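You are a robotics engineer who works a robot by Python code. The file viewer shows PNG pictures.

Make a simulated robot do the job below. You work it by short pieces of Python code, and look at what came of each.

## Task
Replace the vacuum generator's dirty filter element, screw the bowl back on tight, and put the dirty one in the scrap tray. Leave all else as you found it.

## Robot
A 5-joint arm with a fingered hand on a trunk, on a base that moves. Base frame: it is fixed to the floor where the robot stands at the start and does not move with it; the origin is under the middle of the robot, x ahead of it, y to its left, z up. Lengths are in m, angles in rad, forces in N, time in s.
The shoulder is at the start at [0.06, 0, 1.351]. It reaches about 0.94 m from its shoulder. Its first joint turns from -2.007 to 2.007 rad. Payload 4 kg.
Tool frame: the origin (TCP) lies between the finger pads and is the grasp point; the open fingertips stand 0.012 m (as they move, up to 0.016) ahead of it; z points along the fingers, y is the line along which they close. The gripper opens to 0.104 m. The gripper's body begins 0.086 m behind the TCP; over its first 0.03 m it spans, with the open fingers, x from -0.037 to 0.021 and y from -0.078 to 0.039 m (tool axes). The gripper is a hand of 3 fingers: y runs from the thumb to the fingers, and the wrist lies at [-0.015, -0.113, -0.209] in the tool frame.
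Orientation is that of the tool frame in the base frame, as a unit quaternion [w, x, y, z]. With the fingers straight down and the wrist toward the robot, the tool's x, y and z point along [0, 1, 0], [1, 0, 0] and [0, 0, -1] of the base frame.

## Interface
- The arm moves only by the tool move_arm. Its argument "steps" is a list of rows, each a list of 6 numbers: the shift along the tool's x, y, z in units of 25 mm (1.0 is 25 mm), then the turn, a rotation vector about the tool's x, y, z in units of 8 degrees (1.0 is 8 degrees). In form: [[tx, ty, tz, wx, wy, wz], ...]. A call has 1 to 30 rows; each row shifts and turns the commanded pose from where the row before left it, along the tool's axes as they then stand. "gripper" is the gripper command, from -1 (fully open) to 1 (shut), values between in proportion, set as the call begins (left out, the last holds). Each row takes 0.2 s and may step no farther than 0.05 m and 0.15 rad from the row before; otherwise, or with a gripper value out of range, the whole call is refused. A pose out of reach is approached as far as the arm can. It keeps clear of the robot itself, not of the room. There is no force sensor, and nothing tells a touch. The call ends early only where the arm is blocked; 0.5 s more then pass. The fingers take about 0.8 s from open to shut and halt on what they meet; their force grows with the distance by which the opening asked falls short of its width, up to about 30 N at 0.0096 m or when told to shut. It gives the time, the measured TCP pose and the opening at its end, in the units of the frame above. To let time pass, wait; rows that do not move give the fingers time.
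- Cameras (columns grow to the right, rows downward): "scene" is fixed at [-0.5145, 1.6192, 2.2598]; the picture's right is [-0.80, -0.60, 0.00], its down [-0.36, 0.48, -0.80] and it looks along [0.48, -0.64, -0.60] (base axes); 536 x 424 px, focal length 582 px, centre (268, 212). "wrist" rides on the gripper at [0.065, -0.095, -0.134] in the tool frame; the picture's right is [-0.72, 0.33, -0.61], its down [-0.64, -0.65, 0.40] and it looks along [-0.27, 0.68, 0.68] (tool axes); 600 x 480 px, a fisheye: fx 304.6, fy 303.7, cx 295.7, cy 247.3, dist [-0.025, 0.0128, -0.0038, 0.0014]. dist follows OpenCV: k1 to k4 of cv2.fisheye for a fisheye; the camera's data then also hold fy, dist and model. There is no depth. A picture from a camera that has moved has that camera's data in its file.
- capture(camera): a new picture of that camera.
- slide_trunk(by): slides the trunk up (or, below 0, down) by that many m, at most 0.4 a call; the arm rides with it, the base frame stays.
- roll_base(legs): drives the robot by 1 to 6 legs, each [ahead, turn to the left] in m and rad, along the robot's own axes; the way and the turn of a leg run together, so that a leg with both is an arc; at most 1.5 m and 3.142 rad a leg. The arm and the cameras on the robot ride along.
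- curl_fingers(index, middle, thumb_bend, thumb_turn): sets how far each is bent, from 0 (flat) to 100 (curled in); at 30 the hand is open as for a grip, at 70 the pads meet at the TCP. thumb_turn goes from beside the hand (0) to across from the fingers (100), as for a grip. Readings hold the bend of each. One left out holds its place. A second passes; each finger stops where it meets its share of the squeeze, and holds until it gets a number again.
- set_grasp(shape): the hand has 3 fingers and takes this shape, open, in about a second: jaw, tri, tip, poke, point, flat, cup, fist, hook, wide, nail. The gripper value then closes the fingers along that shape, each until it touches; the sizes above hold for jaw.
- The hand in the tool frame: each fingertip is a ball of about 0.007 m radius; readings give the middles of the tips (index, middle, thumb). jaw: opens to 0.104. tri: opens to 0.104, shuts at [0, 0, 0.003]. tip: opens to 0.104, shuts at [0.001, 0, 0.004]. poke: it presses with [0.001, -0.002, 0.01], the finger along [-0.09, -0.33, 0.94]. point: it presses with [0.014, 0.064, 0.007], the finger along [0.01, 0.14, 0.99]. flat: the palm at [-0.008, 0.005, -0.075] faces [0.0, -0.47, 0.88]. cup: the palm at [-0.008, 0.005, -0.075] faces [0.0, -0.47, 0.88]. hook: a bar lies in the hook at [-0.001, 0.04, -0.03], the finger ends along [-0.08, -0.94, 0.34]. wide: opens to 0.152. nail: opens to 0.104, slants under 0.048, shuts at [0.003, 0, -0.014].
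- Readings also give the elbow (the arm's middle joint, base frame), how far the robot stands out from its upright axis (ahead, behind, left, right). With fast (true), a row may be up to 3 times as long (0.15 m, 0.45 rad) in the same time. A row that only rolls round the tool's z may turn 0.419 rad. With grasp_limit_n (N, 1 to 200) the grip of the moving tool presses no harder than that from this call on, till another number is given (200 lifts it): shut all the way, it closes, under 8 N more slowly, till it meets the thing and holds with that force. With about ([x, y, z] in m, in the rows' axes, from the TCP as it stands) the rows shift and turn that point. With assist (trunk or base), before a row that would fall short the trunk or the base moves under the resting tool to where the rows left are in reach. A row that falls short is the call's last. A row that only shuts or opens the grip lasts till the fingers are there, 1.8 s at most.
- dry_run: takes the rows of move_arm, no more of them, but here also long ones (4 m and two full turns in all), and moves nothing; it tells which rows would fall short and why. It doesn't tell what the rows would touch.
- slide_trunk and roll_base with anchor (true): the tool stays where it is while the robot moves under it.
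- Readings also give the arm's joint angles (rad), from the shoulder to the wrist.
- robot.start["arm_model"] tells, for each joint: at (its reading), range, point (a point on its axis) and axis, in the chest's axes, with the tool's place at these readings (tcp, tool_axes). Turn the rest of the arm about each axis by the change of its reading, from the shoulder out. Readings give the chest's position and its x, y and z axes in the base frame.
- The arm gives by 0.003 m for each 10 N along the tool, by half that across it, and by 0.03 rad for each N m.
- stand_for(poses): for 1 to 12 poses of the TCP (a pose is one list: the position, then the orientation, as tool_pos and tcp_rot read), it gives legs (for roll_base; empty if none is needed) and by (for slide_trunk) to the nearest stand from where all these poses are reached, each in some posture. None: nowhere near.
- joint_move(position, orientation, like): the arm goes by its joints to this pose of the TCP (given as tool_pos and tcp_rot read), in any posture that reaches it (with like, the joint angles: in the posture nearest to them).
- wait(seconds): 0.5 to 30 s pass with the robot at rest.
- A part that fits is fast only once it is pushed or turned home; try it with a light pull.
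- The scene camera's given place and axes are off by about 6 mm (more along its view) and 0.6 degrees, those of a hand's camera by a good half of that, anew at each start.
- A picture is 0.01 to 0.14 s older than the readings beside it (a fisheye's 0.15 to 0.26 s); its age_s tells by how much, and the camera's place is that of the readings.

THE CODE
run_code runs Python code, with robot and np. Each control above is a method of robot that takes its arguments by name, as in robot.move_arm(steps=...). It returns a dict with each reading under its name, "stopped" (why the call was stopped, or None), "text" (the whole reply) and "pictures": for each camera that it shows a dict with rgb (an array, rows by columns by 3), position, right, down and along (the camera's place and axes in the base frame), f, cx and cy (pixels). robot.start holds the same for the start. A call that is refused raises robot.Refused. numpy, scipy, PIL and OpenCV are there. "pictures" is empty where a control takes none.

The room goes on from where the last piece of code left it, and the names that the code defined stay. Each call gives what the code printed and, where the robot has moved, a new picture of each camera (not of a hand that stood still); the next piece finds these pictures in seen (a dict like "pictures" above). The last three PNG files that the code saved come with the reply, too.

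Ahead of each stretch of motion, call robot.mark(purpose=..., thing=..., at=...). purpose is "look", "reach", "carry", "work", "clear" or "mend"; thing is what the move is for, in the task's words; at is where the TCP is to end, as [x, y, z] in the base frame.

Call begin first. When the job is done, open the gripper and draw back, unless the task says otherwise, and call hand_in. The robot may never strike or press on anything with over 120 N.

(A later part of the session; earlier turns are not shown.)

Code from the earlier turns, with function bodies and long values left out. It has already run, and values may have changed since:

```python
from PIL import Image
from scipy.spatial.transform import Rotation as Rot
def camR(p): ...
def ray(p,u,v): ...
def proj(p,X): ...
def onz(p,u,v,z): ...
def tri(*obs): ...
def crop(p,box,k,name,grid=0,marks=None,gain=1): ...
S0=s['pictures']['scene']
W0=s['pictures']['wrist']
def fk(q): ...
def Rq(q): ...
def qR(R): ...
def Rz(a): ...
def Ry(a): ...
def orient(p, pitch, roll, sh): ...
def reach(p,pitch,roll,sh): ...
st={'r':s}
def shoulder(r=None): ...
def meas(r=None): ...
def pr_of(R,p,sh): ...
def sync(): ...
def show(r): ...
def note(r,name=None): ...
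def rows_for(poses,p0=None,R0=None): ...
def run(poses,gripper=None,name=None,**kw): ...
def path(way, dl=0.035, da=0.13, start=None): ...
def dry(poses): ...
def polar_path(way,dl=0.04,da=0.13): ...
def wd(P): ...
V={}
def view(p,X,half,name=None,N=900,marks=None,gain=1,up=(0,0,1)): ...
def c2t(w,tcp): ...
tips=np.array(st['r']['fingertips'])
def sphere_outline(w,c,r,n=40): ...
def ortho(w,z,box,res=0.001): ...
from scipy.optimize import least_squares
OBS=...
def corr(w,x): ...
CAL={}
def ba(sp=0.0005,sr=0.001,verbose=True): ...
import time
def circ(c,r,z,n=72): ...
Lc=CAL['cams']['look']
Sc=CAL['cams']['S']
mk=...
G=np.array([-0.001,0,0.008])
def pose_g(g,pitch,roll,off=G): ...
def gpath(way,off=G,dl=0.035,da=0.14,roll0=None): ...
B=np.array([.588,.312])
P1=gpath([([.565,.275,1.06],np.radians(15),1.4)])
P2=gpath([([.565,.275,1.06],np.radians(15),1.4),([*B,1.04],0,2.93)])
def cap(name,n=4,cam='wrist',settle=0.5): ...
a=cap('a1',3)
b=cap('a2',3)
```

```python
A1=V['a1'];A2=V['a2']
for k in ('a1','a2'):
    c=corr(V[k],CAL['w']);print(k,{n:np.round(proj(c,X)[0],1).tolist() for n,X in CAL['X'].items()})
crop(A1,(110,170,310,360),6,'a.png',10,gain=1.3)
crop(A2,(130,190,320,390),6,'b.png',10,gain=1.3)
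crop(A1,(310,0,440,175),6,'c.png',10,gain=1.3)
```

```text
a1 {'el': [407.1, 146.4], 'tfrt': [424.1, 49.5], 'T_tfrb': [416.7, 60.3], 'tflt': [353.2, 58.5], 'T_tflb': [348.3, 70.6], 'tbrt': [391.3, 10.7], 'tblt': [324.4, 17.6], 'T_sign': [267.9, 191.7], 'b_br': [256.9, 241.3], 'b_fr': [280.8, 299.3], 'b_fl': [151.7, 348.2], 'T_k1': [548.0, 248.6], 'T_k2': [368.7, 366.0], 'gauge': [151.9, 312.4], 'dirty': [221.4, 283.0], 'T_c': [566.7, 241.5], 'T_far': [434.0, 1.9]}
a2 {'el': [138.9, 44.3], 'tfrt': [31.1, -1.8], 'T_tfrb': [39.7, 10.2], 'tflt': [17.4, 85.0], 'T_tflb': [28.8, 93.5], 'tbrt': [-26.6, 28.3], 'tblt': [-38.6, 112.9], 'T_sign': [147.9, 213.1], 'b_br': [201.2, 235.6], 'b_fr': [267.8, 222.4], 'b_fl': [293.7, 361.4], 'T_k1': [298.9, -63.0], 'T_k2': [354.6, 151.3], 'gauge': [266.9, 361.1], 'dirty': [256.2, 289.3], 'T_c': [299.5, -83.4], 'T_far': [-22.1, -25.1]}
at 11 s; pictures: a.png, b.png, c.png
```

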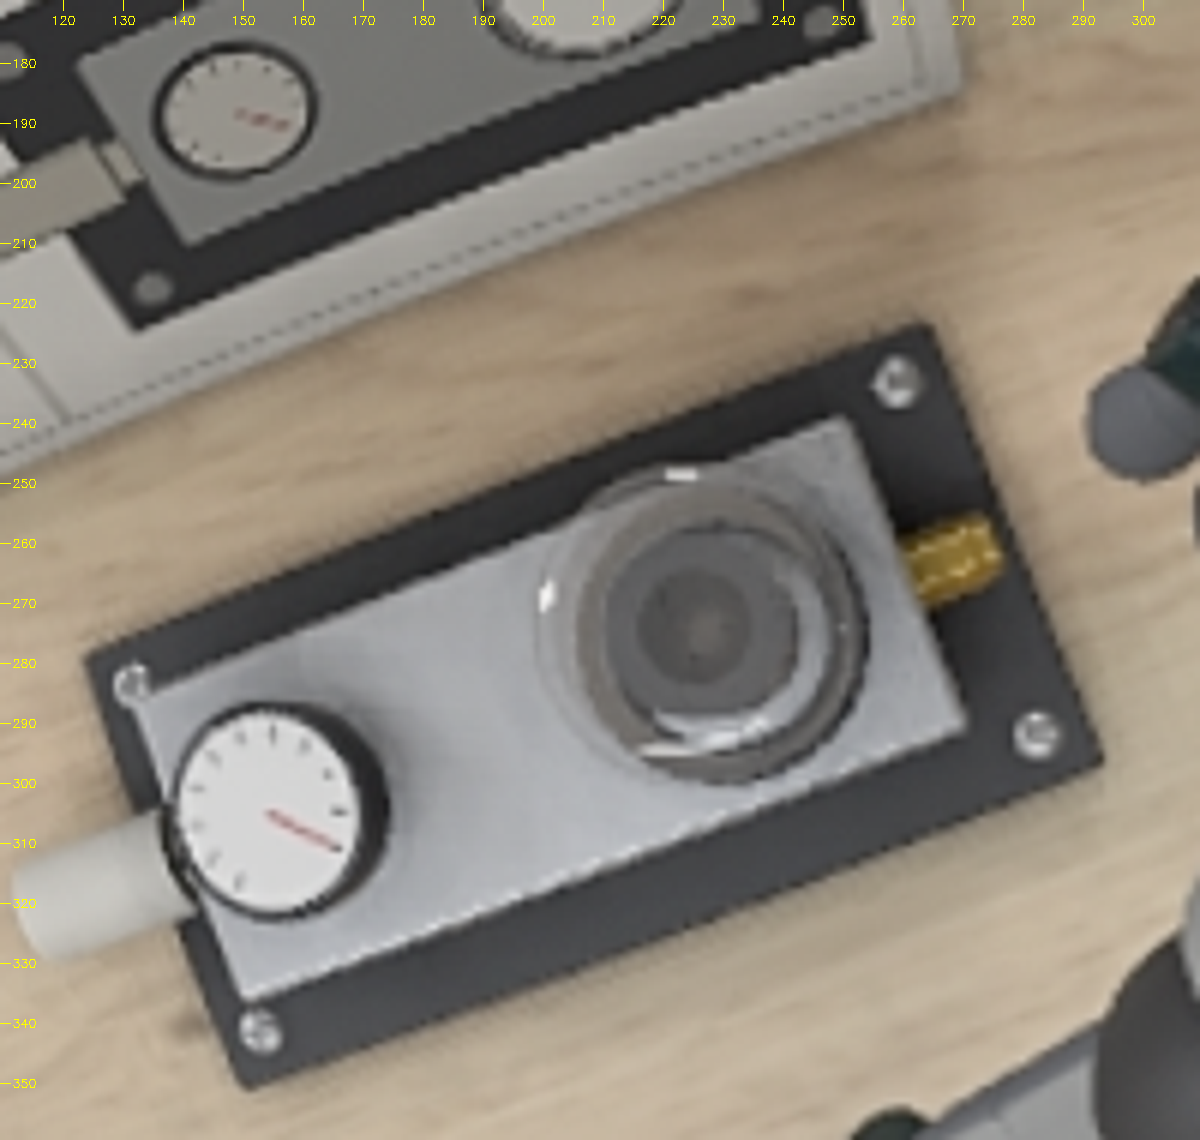

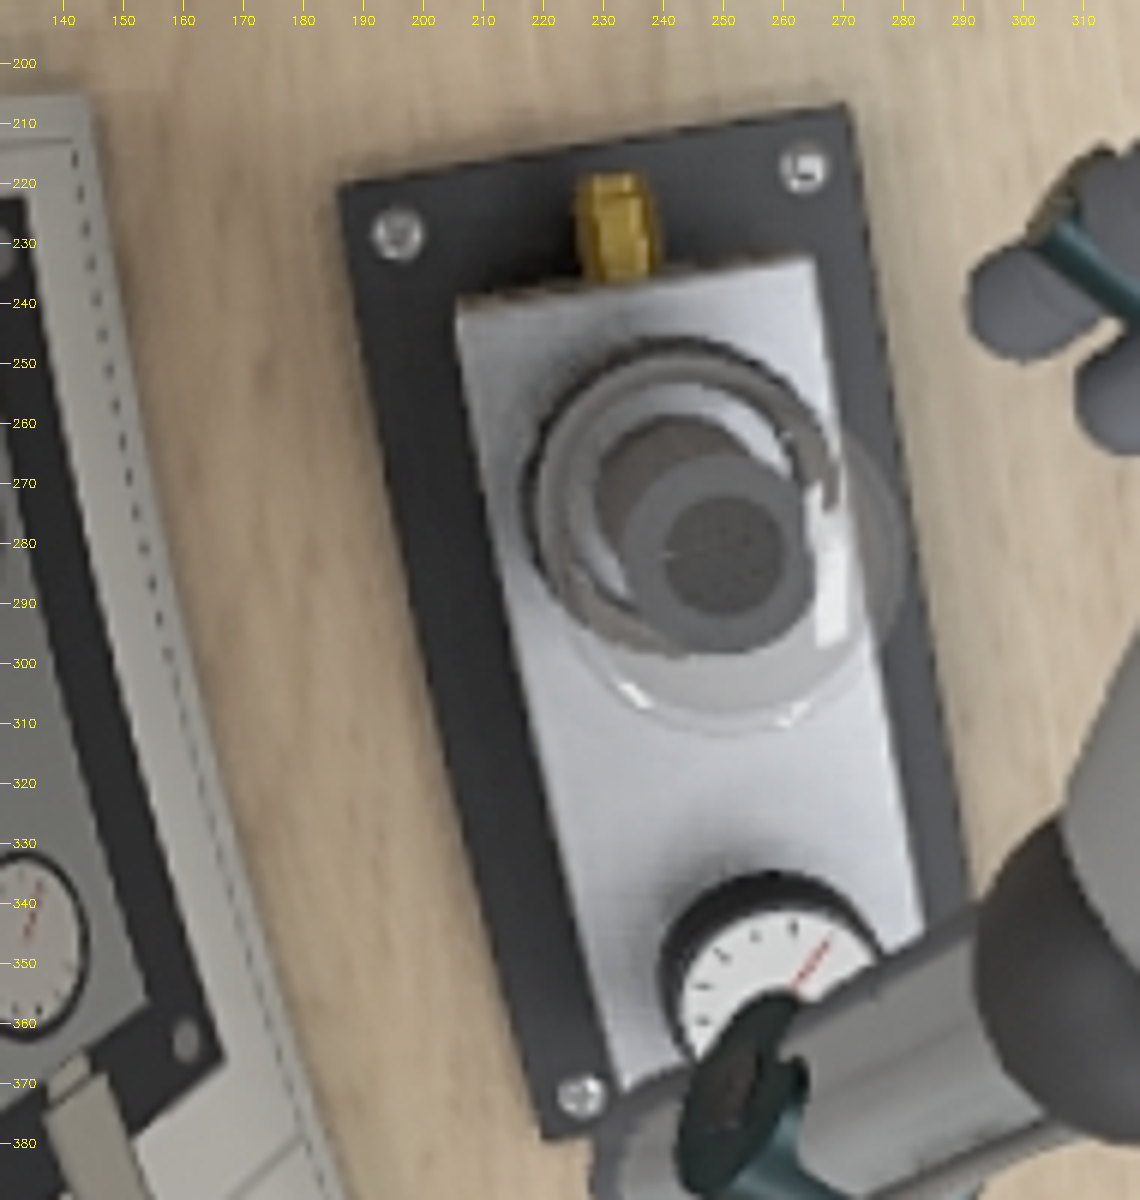

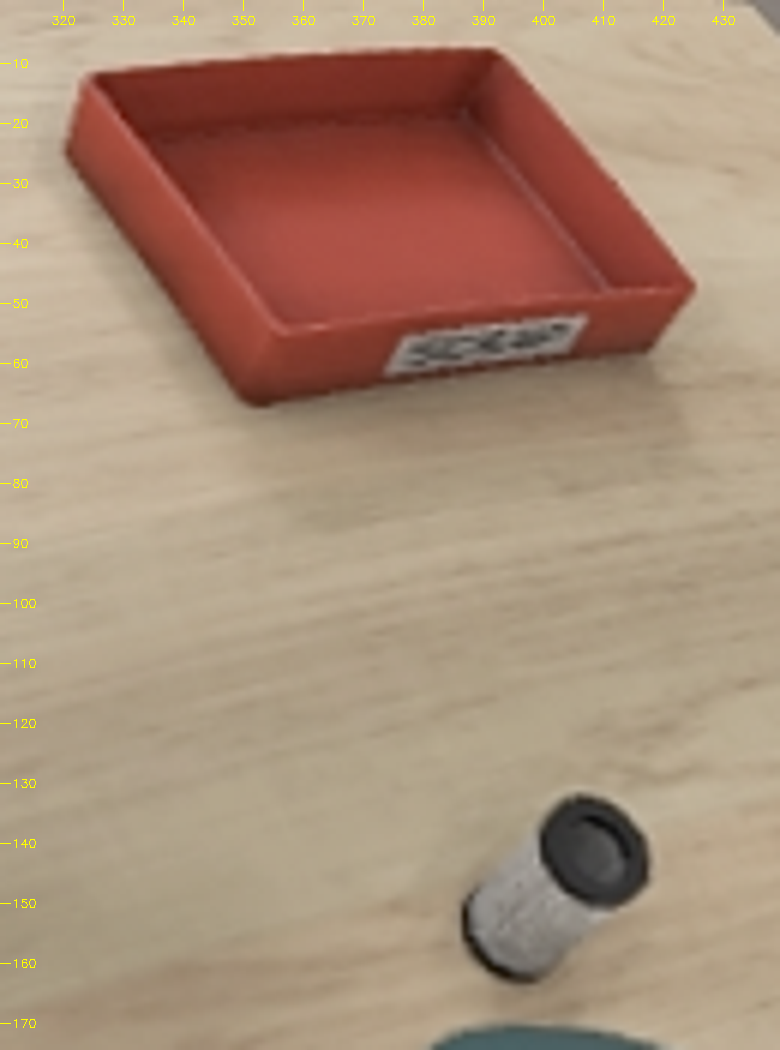

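```python
def add(v,**kw):
    for n,uv in kw.items(): OBS.setdefault(n,{})[v]=uv
add('a1',b_br=(259,233.2),b_fr=(282.4,291.9),b_fl=(152.9,341.3),b_bl=(131.3,283.4),gauge=(154.2,305.1),dirty=(225.1,274.0),el=(408.5,141.3),tfrt=(425.3,47.2),tflt=(356,54.3),tblt=(323.7,11.7),tbrt=(392.5,7.7),T_tflb=(351.5,67.3),T_tfrb=(417.7,58),c_br=(250.5,238.8),c_fr=(270.7,290.7),c_fl=(150.2,336.2))
add('a2',b_br=(195.8,228.5),b_fr=(263.6,217.4),b_bl=(226.3,372.2),dirty=(249.9,281.9),c_br=(205.3,241.8),c_fr=(265,232.8))
add('look',c_fr=(198,289.5),c_fl=(129.2,181.7),c_br=(234,265),dirty=(225,224.6))
crop(A2,(110,15,180,80),10,'a.png',10)
crop(A2,(320,120,390,180),10,'b.png',10)
# free the early 'mid' picture
_m=V['mid']
import inspect
def ba(sp=0.0005,sr=0.001,verbose=True,loose=('mid',)):
    names=[n for n in OBS if len(OBS[n])>1];vs=sorted({v for o in OBS.values() for v in o if v!='S'})
    X0=np.array([tri(*[(V[v],*uv) for v,uv in OBS[n].items()])[0] for n in names])
    sg=np.array([[.005]*3+[.03]*3 if v in loose else [sp]*3+[sr]*3 for v in vs])
    byv={v:([i for i,n in enumerate(names) if v in OBS[n]],np.array([OBS[n][v] for n in names if v in OBS[n]])) for v in vs+['S']}
    Ti=[i for i,n in enumerate(names) if n.startswith('T_')]
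    def unpack(x):
        cams={v:corr(corr(V[v],x[:6]),x[13+6*i:19+6*i]) for i,v in enumerate(vs)};cams['S']=corr(S0,x[6:12])
        return cams,x[13+6*len(vs):].reshape(-1,3)
    def res(x):
        cams,X=unpack(x);r=[x[:3]/.004,x[3:6]/.006,x[6:9]/.008,x[9:12]/.01,(x[13:13+6*len(vs)].reshape(-1,6)/sg).ravel()]
        for v,(ii,uv) in byv.items():
            if ii: r.append(((proj(cams[v],X[ii])-uv)/0.4).ravel())
        r.append((X[Ti,2]-x[12])/.001)
        return np.concatenate(r)
    x0=np.r_[np.zeros(12),.865,np.zeros(6*len(vs)),X0.ravel()]
    o=least_squares(res,x0,x_scale=.01,loss='soft_l1',f_scale=2);cams,X=unpack(o.x)
    C=np.linalg.inv(o.jac.T@o.jac);sd=np.sqrt(np.diag(C))
    print('cost',o.cost,'wrist',o.x[:3]*1e3,np.degrees(o.x[3:6]),'sd',sd[:3]*1e3,np.degrees(sd[3:6]));print('scene',o.x[6:9]*1e3,np.degrees(o.x[9:12]),'table',o.x[12],sd[12])
    if verbose:
        for i,v in enumerate(vs): print(v,o.x[13+6*i:16+6*i]*1e3,np.degrees(o.x[16+6*i:19+6*i]))
        for i,(n,Xn) in enumerate(zip(names,X)): print(n,Xn,np.round(sd[13+6*len(vs)+3*i:][:3]*1e3,1),{v:np.round(proj(cams[v],Xn)[0]-uv,1).tolist() for v,uv in OBS[n].items()})
    CAL.update(w=o.x[:6],s=o.x[6:12],z=o.x[12],cams=cams,X=dict(zip(names,X)))
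ba()
for k in ('a1','a2'): print(k,*c2t(V[k],V[k]['tcp']))
```

```text
cost 31.269404974652193 wrist [-0.2798  3.0175  4.5775] [-0.1761  0.1398  0.0571] sd [1.188  0.6639 1.397 ] [0.1041 0.1595 0.1243]
scene [-0.8575  7.624  -5.9189] [-0.1728 -0.1711 -0.0979] table 0.8580432323690621 0.0024041181436230187
a1 [-0.4714  0.2741 -0.1726] [-0.0363 -0.0177  0.0121]
a2 [ 0.0712 -0.3692  0.1371] [ 0.037  -0.0034 -0.0307]
look [0.4448 0.048  0.1442] [-0.0113  0.0319  0.024 ]
mid [4.1698 3.9039 2.6674] [-0.7591  1.4295  0.7578]
w0 [-0.0944  0.0416 -0.0722] [ 0.0067 -0.0074 -0.0051]
el [0.7273 0.0512 0.9048] [1.4 0.8 2.1] {'w0': [0.0, 0.1], 'mid': [-0.1, -0.0], 'look': [0.1, -0.1], 'S': [0.1, 0.1], 'a1': [0.2, -0.1]}
tfrt [ 0.9346 -0.0775  0.8914] [2.6 1.4 2.3] {'w0': [-0.0, -0.0], 'mid': [-0.2, -0.2], 'look': [-0.1, 0.5], 'S': [-0.2, -0.1], 'a1': [0.1, -0.2]}
T_tfrb [ 0.9336 -0.0772  0.8581] [2.6 1.4 2.4] {'w0': [-0.4, 0.0], 'mid': [0.2, 0.3], 'look': [-0.1, -0.3], 'S': [0.1, 0.0], 'a1': [0.2, -0.3]}
tflt [0.8995 0.0762 0.8908] [2.2 1.1 2.3] {'w0': [-0.6, -0.2], 'mid': [0.7, 0.2], 'S': [-0.2, -0.2], 'a1': [-0.2, 0.1]}
T_tflb [0.8977 0.0753 0.8586] [2.1 1.1 2.4] {'w0': [0.1, -0.2], 'mid': [-0.0, 0.5], 'S': [0.3, 0.1], 'a1': [-0.4, -0.1]}
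tbrt [ 1.0455 -0.0506  0.892 ] [3.2 1.6 2.5] {'w0': [0.3, 0.0], 'mid': [-0.3, -0.2], 'S': [-0.3, -0.3], 'a1': [0.1, 0.3]}
tblt [1.015  0.1005 0.8893] [3.1 1.4 2.7] {'w0': [0.3, 0.4], 'mid': [-0.1, -0.6], 'a1': [0.1, 0.1]}
T_sign [0.7037 0.2433 0.858 ] [1.5 1.  2.5] {'mid': [0.0, -0.0], 'look': [-0.0, 0.0]}
b_br [0.6402 0.269  0.8651] [0.8 0.8 2.4] {'mid': [0.0, -0.0], 'look': [0.2, 0.3], 'a1': [0.4, 0.2], 'a2': [-0.2, 0.7]}
b_fr [0.563  0.2546 0.8657] [0.7 0.6 2.4] {'look': [0.1, -0.4], 'S': [0.1, 0.3], 'a1': [0.1, 0.5], 'a2': [-0.3, -0.3]}
b_fl [0.5293 0.4302 0.8646] [0.7 1.1 2.4] {'look': [0.2, -0.0], 'S': [-0.0, 0.2], 'a1': [0.0, 0.1]}
T_k1 [ 0.53   -0.2745  0.8581] [2.5 2.2 2.6] {'w0': [0.1, -0.0], 'S': [-0.1, 0.3]}
T_k2 [0.4467 0.1569 0.8578] [0.9 0.8 2.5] {'look': [-0.0, -0.0], 'S': [0.0, -0.3]}
gauge [0.5753 0.3965 0.9252] [0.7 1.1 2.2] {'look': [-0.0, -0.0], 'S': [0.1, -0.0], 'a1': [0.0, -0.1]}
dirty [0.5928 0.3104 0.9653] [0.6 0.8 2. ] {'look': [-0.1, 0.0], 'S': [-0.2, 0.0], 'a1': [-0.2, -0.5], 'a2': [0.4, -0.1]}
T_c [ 0.5297 -0.3621  0.858 ] [2.7 3.  2.6] {'w0': [-0.1, 0.0], 'S': [0.1, -0.2]}
T_far [ 1.1666 -0.2416  0.8577] [4.5 2.4 2.6] {'w0': [0.0, -0.2], 'S': [0.1, 0.0]}
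b_bl [0.6086 0.4534 0.8474] [0.7 3.1 6.2] {'a1': [-0.3, -0.1], 'a2': [0.1, -0.3]}
c_br [0.6292 0.2816 0.9025] [0.8 0.8 2.4] {'a1': [-0.1, 0.3], 'a2': [-0.0, 0.6], 'look': [0.6, 0.8]}
c_fr [0.5686 0.2707 0.9047] [0.7 0.7 2.2] {'a1': [-0.5, 0.2], 'a2': [-0.0, -0.9], 'look': [-0.0, -0.2]}
c_fl [0.5408 0.4167 0.9037] [0.7 1.2 2.4] {'a1': [0.2, -0.2], 'look': [-0.2, -0.2]}
a1 [ 0.0624 -0.0944 -0.1352] [[-0.719  -0.6416 -0.267 ]
 [ 0.3279 -0.652   0.6836]
 [-0.6127  0.404   0.6792]]
a2 [ 0.0657 -0.095  -0.1353] [[-0.7183 -0.6418 -0.2687]
 [ 0.3274 -0.6525  0.6834]
 [-0.6139  0.4029  0.6788]]
at 11 s; pictures: a.png, b.png
```

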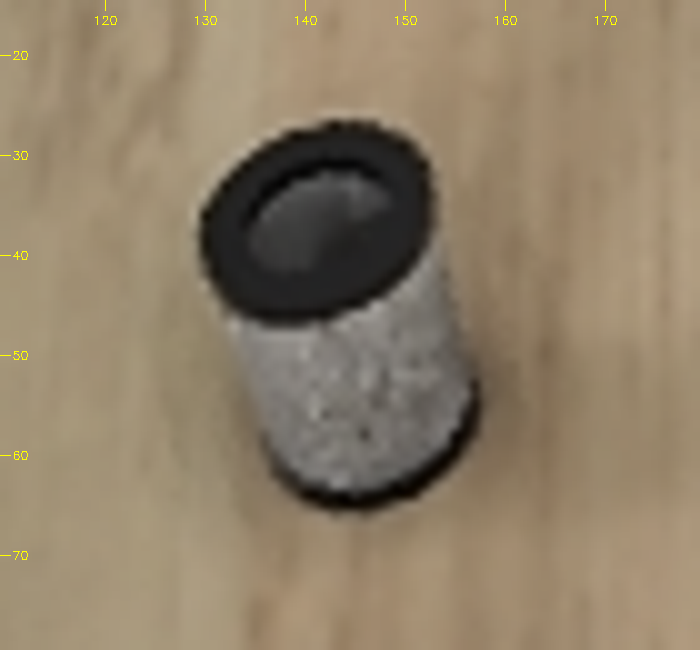

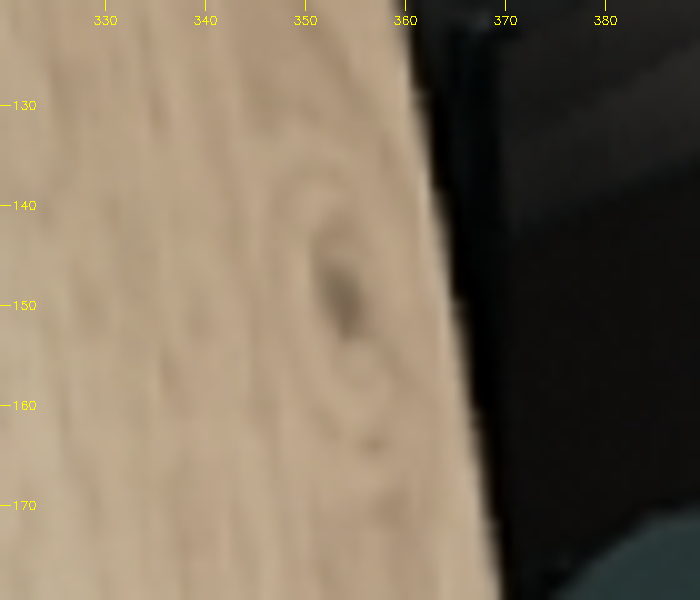

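```python
add('a2',el=(141.3,36.8),T_k2=(353.5,149.5));add('a1',T_k2=(371,359))
del OBS['T_k2']['a1'];del OBS['b_bl']
for k in ('w0','mid','look','a1','a2'):
    w=V[k];p,R=w['tcp'];c,Rc=c2t(w,w['tcp']);print(k,(R@(c-[.065,-.095,-.134]))*1e3)
print('reported');ba(sp=.0003,sr=.0005,verbose=False);print(CAL['X']['dirty'],CAL['X']['el'])
Vrep=dict(V)
Cn=np.array([.0645,-.0953,-.135]);RCn=Rot.from_matrix([c2t(V[k],V[k]['tcp'])[1] for k in ('w0','mid','look','a1','a2')]).mean().as_matrix()
def fromtcp(w,tcp=None):
    p,R=tcp or w['tcp'];d=dict(w);d['position']=p+R@Cn;d['right'],d['down'],d['along']=(R@RCn).T;return d
for k in ('w0','mid','look','a1','a2'): V[k]=fromtcp(Vrep[k])
print('tcp');ba(sp=.0003,sr=.0005,verbose=False);print(CAL['X']['dirty'],CAL['X']['el'])
V.update(Vrep)
```

```text
w0 [-2.8069 -0.7675 -0.2136]
mid [-0.5065 -0.6757  1.9447]
look [-0.9982 -1.2597  1.2463]
a1 [-1.3272 -2.6356 -0.0729]
a2 [ 0.0083 -1.053   1.0752]
reported
cost 59.953934672070275 wrist [-2.94    2.9784  3.4857] [-0.2339  0.4891  0.1037] sd [1.0284 0.589  1.1241] [0.0928 0.1454 0.0991]
scene [-1.596  18.0355 -8.6834] [ 0.0594 -0.1526  0.0118] table 0.8582167518287471 0.0019138374424757145
[0.5934 0.3115 0.9626] [0.7255 0.0503 0.9055]
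tcp
cost 69.47753165623992 wrist [-2.4803  2.5119  1.9228] [-0.2383  0.5513  0.1352] sd [1.086  0.6132 1.1897] [0.0933 0.1452 0.1015]
scene [-2.583  21.4478 -7.3438] [ 0.1741 -0.1405  0.0137] table 0.8608740209035369 0.002058120307295135
[0.5935 0.3122 0.9641] [0.7253 0.0511 0.9079]
at 11 s; pictures: none, as the robot has not moved
```

```python
def blend(w):
    d=fromtcp(w);d['position']=(d['position']+w['position'])/2
    Rm=Rot.from_matrix([camR(d),camR(w)]).mean().as_matrix();d['right'],d['down'],d['along']=Rm.T;return d
def corr(w,x):
    R=camR(w);R2=R@Rot.from_rotvec(x[3:6]).as_matrix();d=dict(w);d['position']=w['position']+R@x[:3];d['right'],d['down'],d['along']=R2.T
    if len(x)>6:
        d['f']=w['f']*(1+x[6]);d['fy']=w['fy']*(1+x[6]);d['cx']=w['cx']+x[7]*300;d['cy']=w['cy']+x[8]*300
    return d
TOOLCAM=dict(W0);TOOLCAM['position']=Cn;TOOLCAM['right'],TOOLCAM['down'],TOOLCAM['along']=RCn.T
TIPOBS=[]
def ba(sp=0.0007,sr=0.001,si=0.003,verbose=True,loose=('mid',)):
    names=[n for n in OBS if len(OBS[n])>1];vs=sorted({v for o in OBS.values() for v in o if v!='S'})
    VB={v:blend(V[v]) for v in vs};VB['S']=S0
    X0=np.array([tri(*[(VB[v],*uv) for v,uv in OBS[n].items()])[0] for n in names])
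    sg=np.array([[.005]*3+[.03]*3 if v in loose else [sp]*3+[sr]*3 for v in vs])
    byv={v:([i for i,n in enumerate(names) if v in OBS[n]],np.array([OBS[n][v] for n in names if v in OBS[n]])) for v in vs+['S']}
    Ti=[i for i,n in enumerate(names) if n.startswith('T_')];K=16;nv=6*len(vs)
    def unpack(x):
        cams={v:corr(corr(VB[v],x[:9]),x[K+6*i:K+6+6*i]) for i,v in enumerate(vs)};cams['S']=corr(S0,x[9:15])
        return cams,x[K+nv:].reshape(-1,3)
    def res(x):
        cams,X=unpack(x);r=[x[:3]/.004,x[3:6]/.006,x[6:9]/si,x[9:12]/.008,x[12:15]/.01,(x[K:K+nv].reshape(-1,6)/sg).ravel()]
        for v,(ii,uv) in byv.items():
            if ii: r.append(((proj(cams[v],X[ii])-uv)/0.4).ravel())
        r.append((X[Ti,2]-x[15])/.001)
        tc=corr(TOOLCAM,x[:9])
        for t,uv,sd in TIPOBS: r.append((proj(tc,t)[0]-uv)/sd)
        return np.concatenate(r)
    x0=np.r_[np.zeros(15),.86,np.zeros(nv),X0.ravel()]
    o=least_squares(res,x0,x_scale=.01,loss='soft_l1',f_scale=2);cams,X=unpack(o.x)
    C=np.linalg.inv(o.jac.T@o.jac);sd=np.sqrt(np.diag(C))
    print('cost',o.cost,'wrist',o.x[:3]*1e3,np.degrees(o.x[3:6]),o.x[6:9],'sd',sd[:3]*1e3,np.degrees(sd[3:6]));print('scene',o.x[9:12]*1e3,np.degrees(o.x[12:15]),'table',o.x[15],sd[15])
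    if verbose:
        for i,v in enumerate(vs): print(v,o.x[K+6*i:K+3+6*i]*1e3,np.degrees(o.x[K+3+6*i:K+6+6*i]))
        for i,(n,Xn) in enumerate(zip(names,X)): print(n,Xn,np.round(sd[K+nv+3*i:][:3]*1e3,1),{v:np.round(proj(cams[v],Xn)[0]-uv,1).tolist() for v,uv in OBS[n].items()})
    CAL.update(w=o.x[:9],s=o.x[9:15],z=o.x[15],cams=cams,X=dict(zip(names,X)),tc=corr(TOOLCAM,o.x[:9]))
ba(verbose=False);print(CAL['X']['dirty'],CAL['X']['el'])
ba(si=1e-5,verbose=False);print(CAL['X']['dirty'],CAL['X']['el'])
ba(si=.02);print(CAL['X']['dirty'],CAL['X']['el'])
tp=np.array(st['r']['fingertips']);print(tp,proj(CAL['tc'],tp))
mk=np.vstack([proj(CAL['tc'],sphere_outline(CAL['tc'],t,.007)) for t in tp])
crop(A1,(210,190,360,430),5,'a.png',10,mk,gain=1.5)
```

```text
cost 54.13631624880794 wrist [-1.0178  2.4531  1.6538] [-0.1673  0.5131  0.1688] [ 0.0002  0.0012 -0.001 ] sd [1.3122 0.7981 1.9172] [0.1616 0.2032 0.1366]
scene [-3.4064 12.8334 -4.4942] [-0.0066 -0.0931  0.0572] table 0.8619821002591143 0.002763041368759396
[0.5928 0.3108 0.9664] [0.7243 0.051  0.9088]
cost 54.31994787929209 wrist [-1.071   2.5032  1.6667] [-0.2124  0.4596  0.1618] [ 0.  0. -0.] sd [1.3095 0.7828 1.5952] [0.1132 0.1545 0.1349]
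scene [-3.1939 13.0048 -4.6083] [ 0.0007 -0.0978  0.067 ] table 0.8622261962085712 0.002704363868888121
[0.5928 0.3108 0.9664] [0.7243 0.051  0.909 ]
cost 53.6165066243366 wrist [-0.8707  2.3814  1.4916] [-0.0843  0.7189  0.1822] [ 0.0011  0.0056 -0.0028] sd [1.3165 0.8365 2.202 ] [0.2388 0.3512 0.1396]
scene [-3.6754 12.375  -4.5058] [-0.0274 -0.0898  0.0244] table 0.8612382802945433 0.0028794382365000095
a1 [-0.3291  0.8063  0.4619] [-0.0554  0.0031  0.0541]
a2 [-0.3066 -0.4605 -0.2911] [ 0.0576 -0.0166 -0.3846]
look [ 0.3834 -0.1217  0.1512] [-0.0101  0.0293  0.0531]
mid [5.3596 3.9076 3.2385] [-0.7708  1.3533  0.7086]
w0 [ 0.1313 -0.1421 -0.3283] [ 0.007  -0.0026  0.017 ]
el [0.7244 0.051  0.9082] [1.7 0.9 2.4] {'w0': [-0.0, -0.1], 'mid': [-0.1, 0.1], 'look': [0.2, 0.1], 'S': [0.5, -0.1], 'a1': [0.5, 0.9], 'a2': [-1.3, 0.3]}
tfrt [ 0.9324 -0.0781  0.8944] [3.  1.5 2.8] {'w0': [0.1, 0.0], 'mid': [-0.1, -0.2], 'look': [-0.2, 0.2], 'S': [-0.1, -0.1], 'a1': [0.1, -0.0]}
T_tfrb [ 0.9313 -0.0777  0.8613] [3.  1.5 2.9] {'w0': [-0.3, 0.1], 'mid': [0.3, 0.2], 'look': [-0.1, -0.5], 'S': [0.3, 0.0], 'a1': [0.2, -0.2]}
tflt [0.8984 0.0754 0.8932] [2.6 1.3 2.9] {'w0': [-0.6, -0.2], 'mid': [0.7, 0.3], 'S': [-0.1, -0.2], 'a1': [-0.2, 0.1]}
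T_tflb [0.8961 0.0745 0.8614] [2.5 1.3 2.9] {'w0': [0.1, -0.3], 'mid': [0.0, 0.5], 'S': [0.4, 0.1], 'a1': [-0.4, -0.1]}
tbrt [ 1.0439 -0.0517  0.8947] [3.7 1.7 3.1] {'w0': [0.4, 0.0], 'mid': [-0.4, -0.2], 'S': [-0.3, -0.2], 'a1': [0.1, 0.3]}
tblt [1.0141 0.0993 0.8915] [3.6 1.6 3.3] {'w0': [0.2, 0.4], 'mid': [-0.3, -0.5], 'a1': [0.2, 0.0]}
T_sign [0.7025 0.2426 0.8608] [1.7 1.1 2.9] {'mid': [-0.1, -0.2], 'look': [0.0, 0.2]}
b_br [0.6402 0.269  0.8663] [1.  0.9 2.8] {'mid': [0.1, -0.0], 'look': [0.1, 0.3], 'a1': [0.1, 0.0], 'a2': [0.1, 0.4]}
b_fr [0.5627 0.2546 0.8667] [0.9 0.8 2.7] {'look': [0.1, -0.2], 'S': [0.1, 0.4], 'a1': [0.0, 0.3], 'a2': [-0.1, -0.2]}
b_fl [0.5293 0.4306 0.8658] [0.8 1.4 2.9] {'look': [0.2, -0.1], 'S': [-0.1, 0.3], 'a1': [0.1, 0.2]}
T_k1 [ 0.5284 -0.272   0.8614] [2.8 2.4 3. ] {'w0': [0.1, 0.0], 'S': [-0.3, 0.3]}
T_k2 [0.445  0.1586 0.8615] [1.1 0.9 2.9] {'look': [-0.6, -0.3], 'S': [0.1, -0.5], 'a2': [-0.3, -0.9]}
gauge [0.5753 0.3971 0.9263] [0.8 1.3 2.6] {'look': [0.0, -0.1], 'S': [-0.1, 0.1], 'a1': [0.1, 0.0]}
dirty [0.5928 0.3109 0.9662] [0.8 0.9 2.3] {'look': [-0.1, 0.1], 'S': [-0.4, 0.1], 'a1': [-0.1, -0.6], 'a2': [0.5, -0.0]}
T_c [ 0.5278 -0.3594  0.8613] [3.1 3.3 3.1] {'w0': [-0.0, 0.1], 'S': [-0.1, -0.2]}
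T_far [ 1.1649 -0.243   0.8609] [4.9 2.5 3.1] {'w0': [0.0, -0.2], 'S': [0.1, -0.0]}
c_br [0.6294 0.2817 0.9032] [0.9 0.9 2.8] {'a1': [-0.3, 0.1], 'a2': [0.1, 0.4], 'look': [0.5, 0.8]}
c_fr [0.5684 0.2709 0.9055] [0.8 0.8 2.6] {'a1': [-0.6, 0.0], 'a2': [0.1, -0.7], 'look': [-0.0, -0.1]}
c_fl [0.5409 0.4175 0.9043] [0.8 1.4 2.8] {'a1': [0.3, -0.2], 'look': [-0.2, -0.3]}
[0.5928 0.3109 0.9662] [0.7244 0.051  0.9082]
[[ 0.0059  0.0508  0.0035]
 [-0.0109  0.0502  0.004 ]
 [ 0.0005 -0.0514  0.003 ]] [[302.1508 239.7453]
 [318.5669 256.0469]
 [247.0855 378.4753]]
at 11 s; pictures: a.png
```

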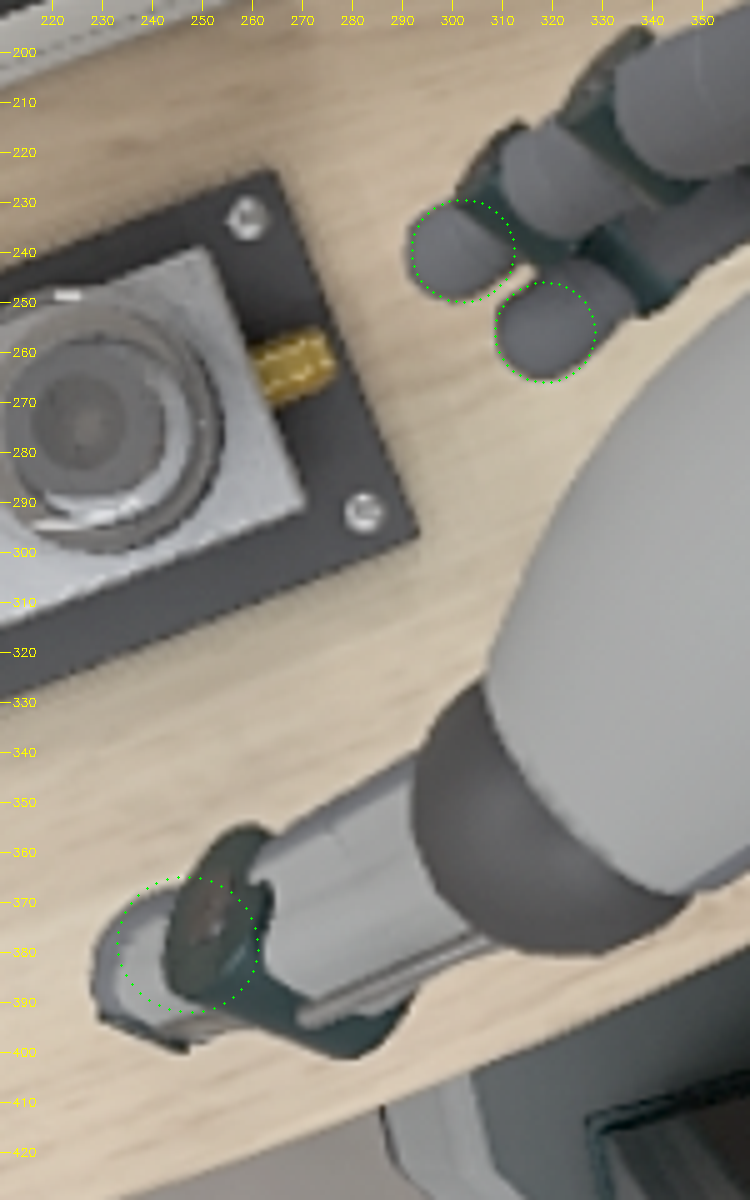

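```python
TIPOBS=[(tp[0],np.array([300.6,240.0]),1.0),(tp[1],np.array([318.3,255.6]),1.0)]
ba(verbose=False);print(CAL['X']['dirty'],CAL['X']['el'],CAL['X']['c_fr'])
B=CAL['X']['dirty'][:2];zt=CAL['X']['dirty'][2]
mk=np.vstack([circ(B,.0138,zt),circ(B,.008,zt),circ(B,.0135,zt-.047),circ(B,.0255,zt-.059),circ(B,.0255,zt-.047),circ(B,.0225,zt+.010),circ(B,.020,zt+.013)])
a=view(CAL['cams']['look'],[*B,.945],.05,marks=mk,gain=1.4,N=800)['shown'];b=view(CAL['cams']['a2'],[*B,.945],.04,marks=mk,gain=1.4,N=800)['shown']
Image.fromarray(np.hstack([a,b])).save('a.png')
d=robot.dry_run(steps=[[0,0,0,0,0,0]]);print({k:v for k,v in d.items()})
p,R=meas();print(p+tp@R.T);print(st['p']+tp@st['R'].T)
```

```text
cost 54.77860571261584 wrist [-0.5355  2.3927  1.1988] [-0.1829  0.5172  0.2023] [ 0.0001  0.0012 -0.001 ] sd [0.7575 0.5801 1.5685] [0.158  0.2028 0.1207]
scene [-3.7893 11.6109 -3.8906] [-0.0225 -0.074   0.0924] table 0.8628464663599298 0.001934100893425213
[0.5926 0.3105 0.9672] [0.7238 0.0509 0.9096] [0.5681 0.2707 0.9066]
{'stopped': None, 'text': 'every row is in reach\nfingertips at the last pose, as now bent (base frame): [[0.565, 0.274, 1.014], [0.552, 0.285, 1.014], [0.613, 0.34, 1.077]]', 'every row is in reach': '', 'fingertips at the last pose, as now bent (base frame)': [[0.565, 0.274, 1.014], [0.552, 0.285, 1.014], [0.613, 0.34, 1.077]], 'pictures': {}}
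[[0.5645 0.2745 1.0149]
 [0.5521 0.2859 1.0149]
 [0.6127 0.3402 1.0768]]
[[0.5655 0.2744 1.013 ]
 [0.5531 0.2858 1.013 ]
 [0.6136 0.3402 1.0749]]
at 11 s; pictures: scene, wrist, a.png
```

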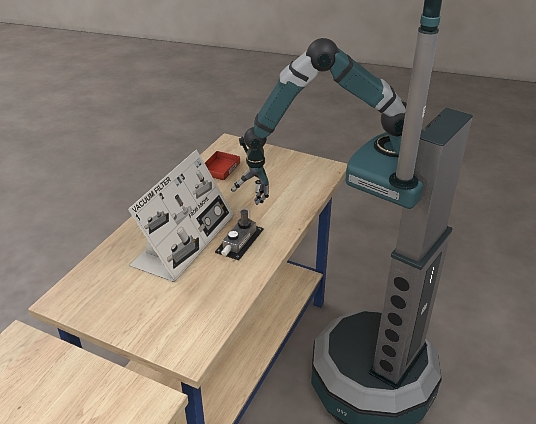

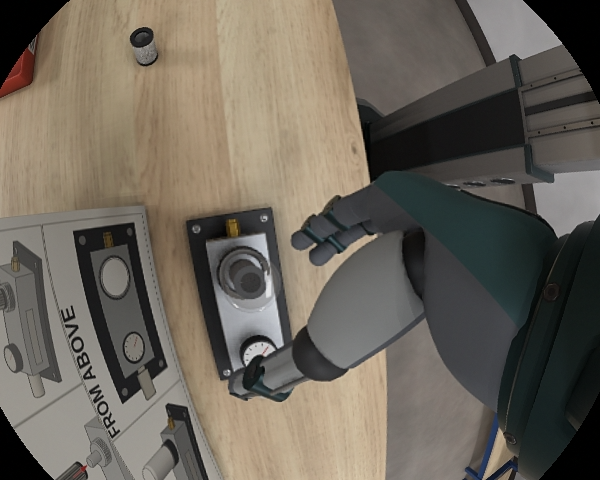

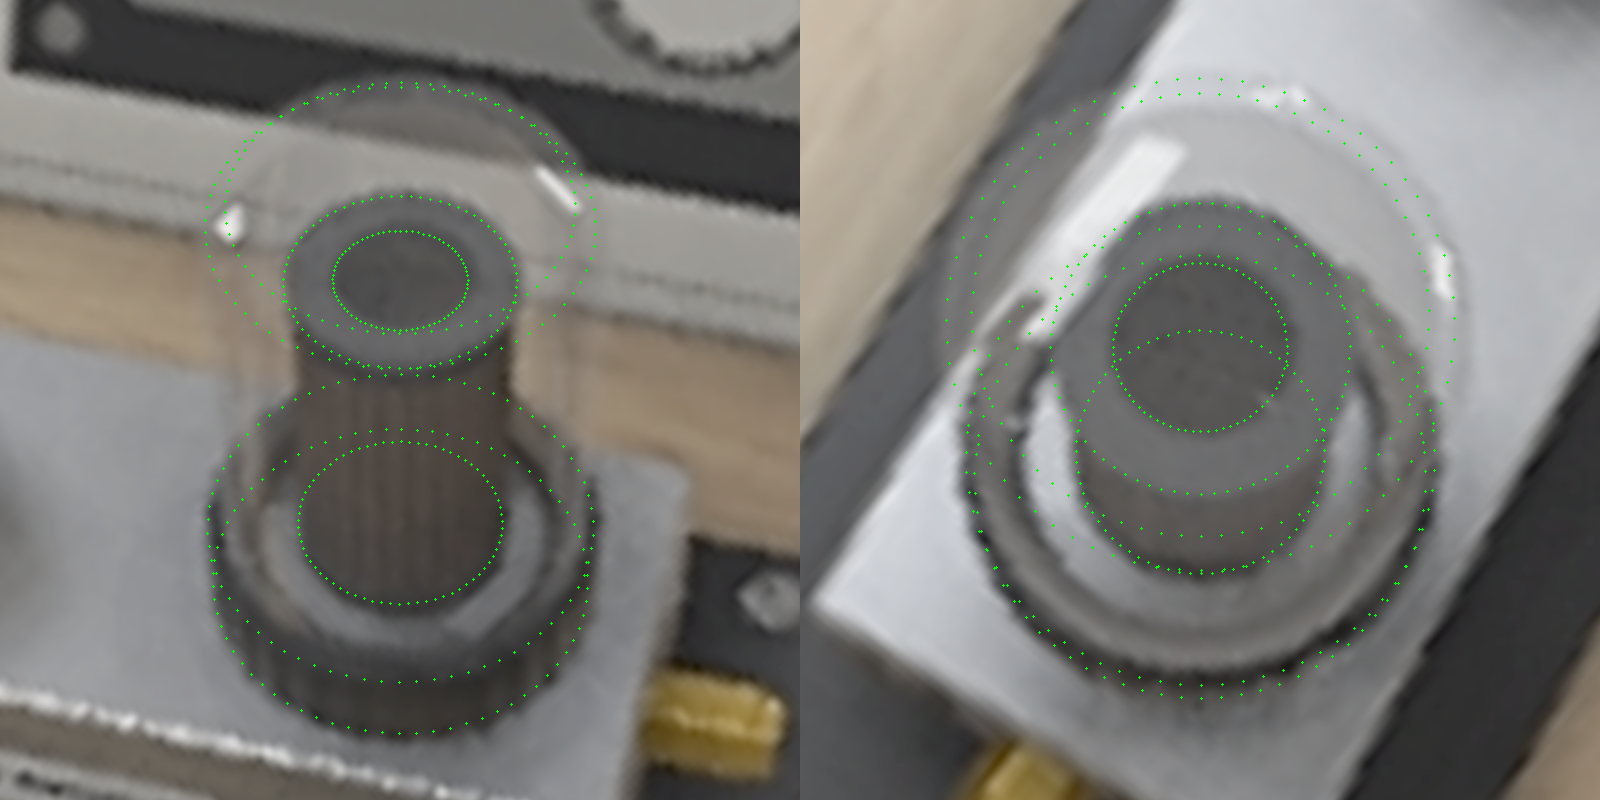

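```python
def cmd_off():
    tp=np.array(st['r']['fingertips']);acc=[]
    for i in range(8):
        dw=np.ones(3)*i*0.000125
        d=robot.dry_run(steps=[[*map(float,st['R'].T@dw/0.025),0,0,0]])
        acc.append(np.array(d['fingertips at the last pose, as now bent (base frame)'])-dw)
    e=np.mean(acc,0)-(st['p']+tp@st['R'].T);return e
e=cmd_off();print(e*1e3)
st['p']=st['p']+(e[:2].mean(0)+e[2])/2
G=np.array([-0.001,0,0.0035])
B=np.array([.5926,.3106]);ZG=0.9505
P=gpath([([*B,1.01],0,2.93),([*B,ZG],0,2.93)],off=G,dl=0.02)
robot.mark(purpose='reach',thing='bowl of the vacuum generator',at=[float(x) for x in P[-1][0]])
run(P);w=cap('b0',3)
print(cmd_off()*1e3)
def cc(w): return corr(blend(w),CAL['w'])
mk=np.vstack([circ(B,.0138,zt),circ(B,.008,zt),circ(B,.0255,zt-.059),circ(B,.0255,zt-.047),circ(B,.023,zt+.010)])
view(cc(w),[*B,.945],.07,'a.png',marks=mk,gain=1.4)
sc=cap('s_b0',3,'scene');view(corr(sc,CAL['s']),[*B,.97],.12,'b.png',gain=1.2)
```

```text
[[-0.286  -0.219   1.1649]
 [-1.0407 -0.738   1.2032]
 [-0.5338  0.2552  2.2618]]
t 12.5 pos [0.594, 0.3087, 0.9529] gap 0.0877 bend [36.0, 36.0, 37.0, 98.0] q [-0.654, 1.005, 0.0, 1.742, 0.0, 0.396, 2.932] stopped None
  err mm [ 2.0014  0.3527 -0.3953] deg [-0.1786  0.0746 -0.2508]
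[[ 0.4684 -0.0233 -0.3662]
 [-0.2322 -0.4937 -0.3279]
 [ 0.189   0.5003  0.7307]]
at 12 s; pictures: scene, wrist, a.png, b.png
```

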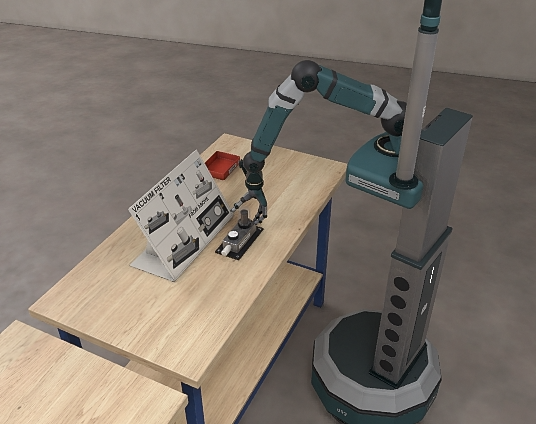

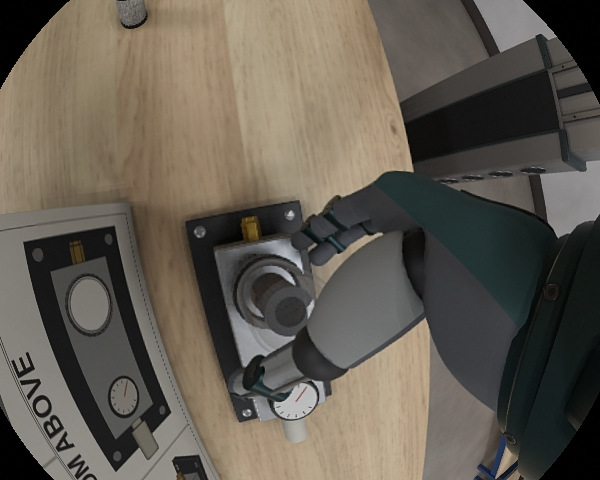

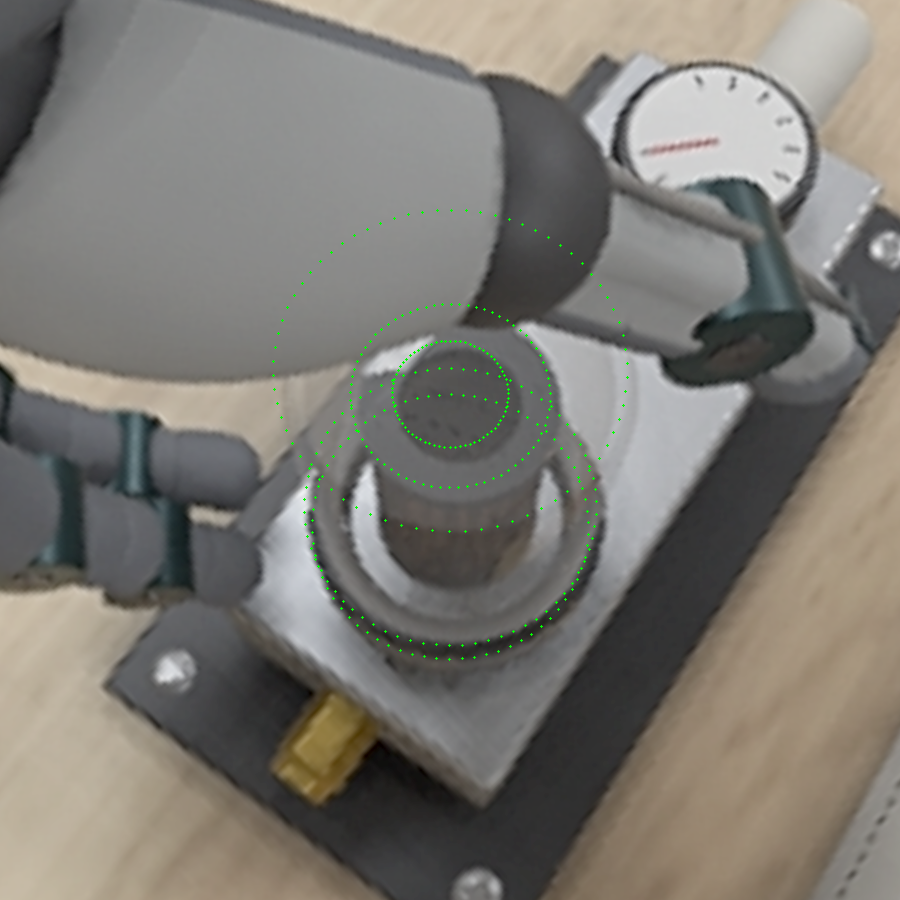

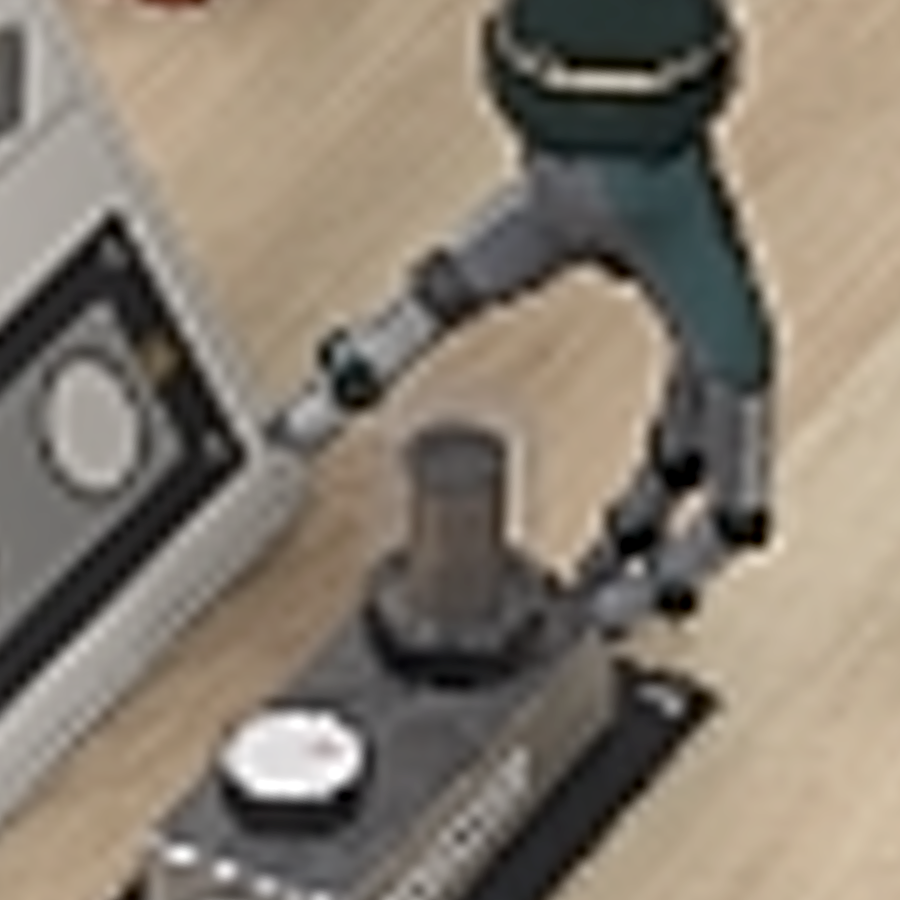

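```python
B0=V['b0'];c=cc(B0);print({n:np.round(proj(c,X)[0],1).tolist() for n,X in CAL['X'].items()})
crop(B0,(175,190,335,350),7,'a.png',10,gain=1.3)
crop(B0,(220,350,340,440),7,'b.png',10,gain=1.3)
```

```text
{'el': [130.7, -16.4], 'tfrt': [7.3, -49.6], 'T_tfrb': [17.3, -33.7], 'tflt': [-21.3, 43.3], 'T_tflb': [-5.1, 55.3], 'tbrt': [-60.8, -10.9], 'tblt': [-88.4, 87.8], 'T_sign': [130.9, 199.8], 'b_br': [202.4, 230.7], 'b_fr': [293.8, 213.7], 'b_fl': [323.9, 390.6], 'T_k1': [317.7, -101.0], 'T_k2': [398.8, 128.8], 'gauge': [299.9, 401.4], 'dirty': [294.0, 311.8], 'T_c': [316.4, -118.7], 'T_far': [-46.0, -60.4], 'c_br': [217.6, 249.7], 'c_fr': [301.8, 234.0], 'c_fl': [328.9, 400.8]}
at 12 s; pictures: a.png, b.png
```

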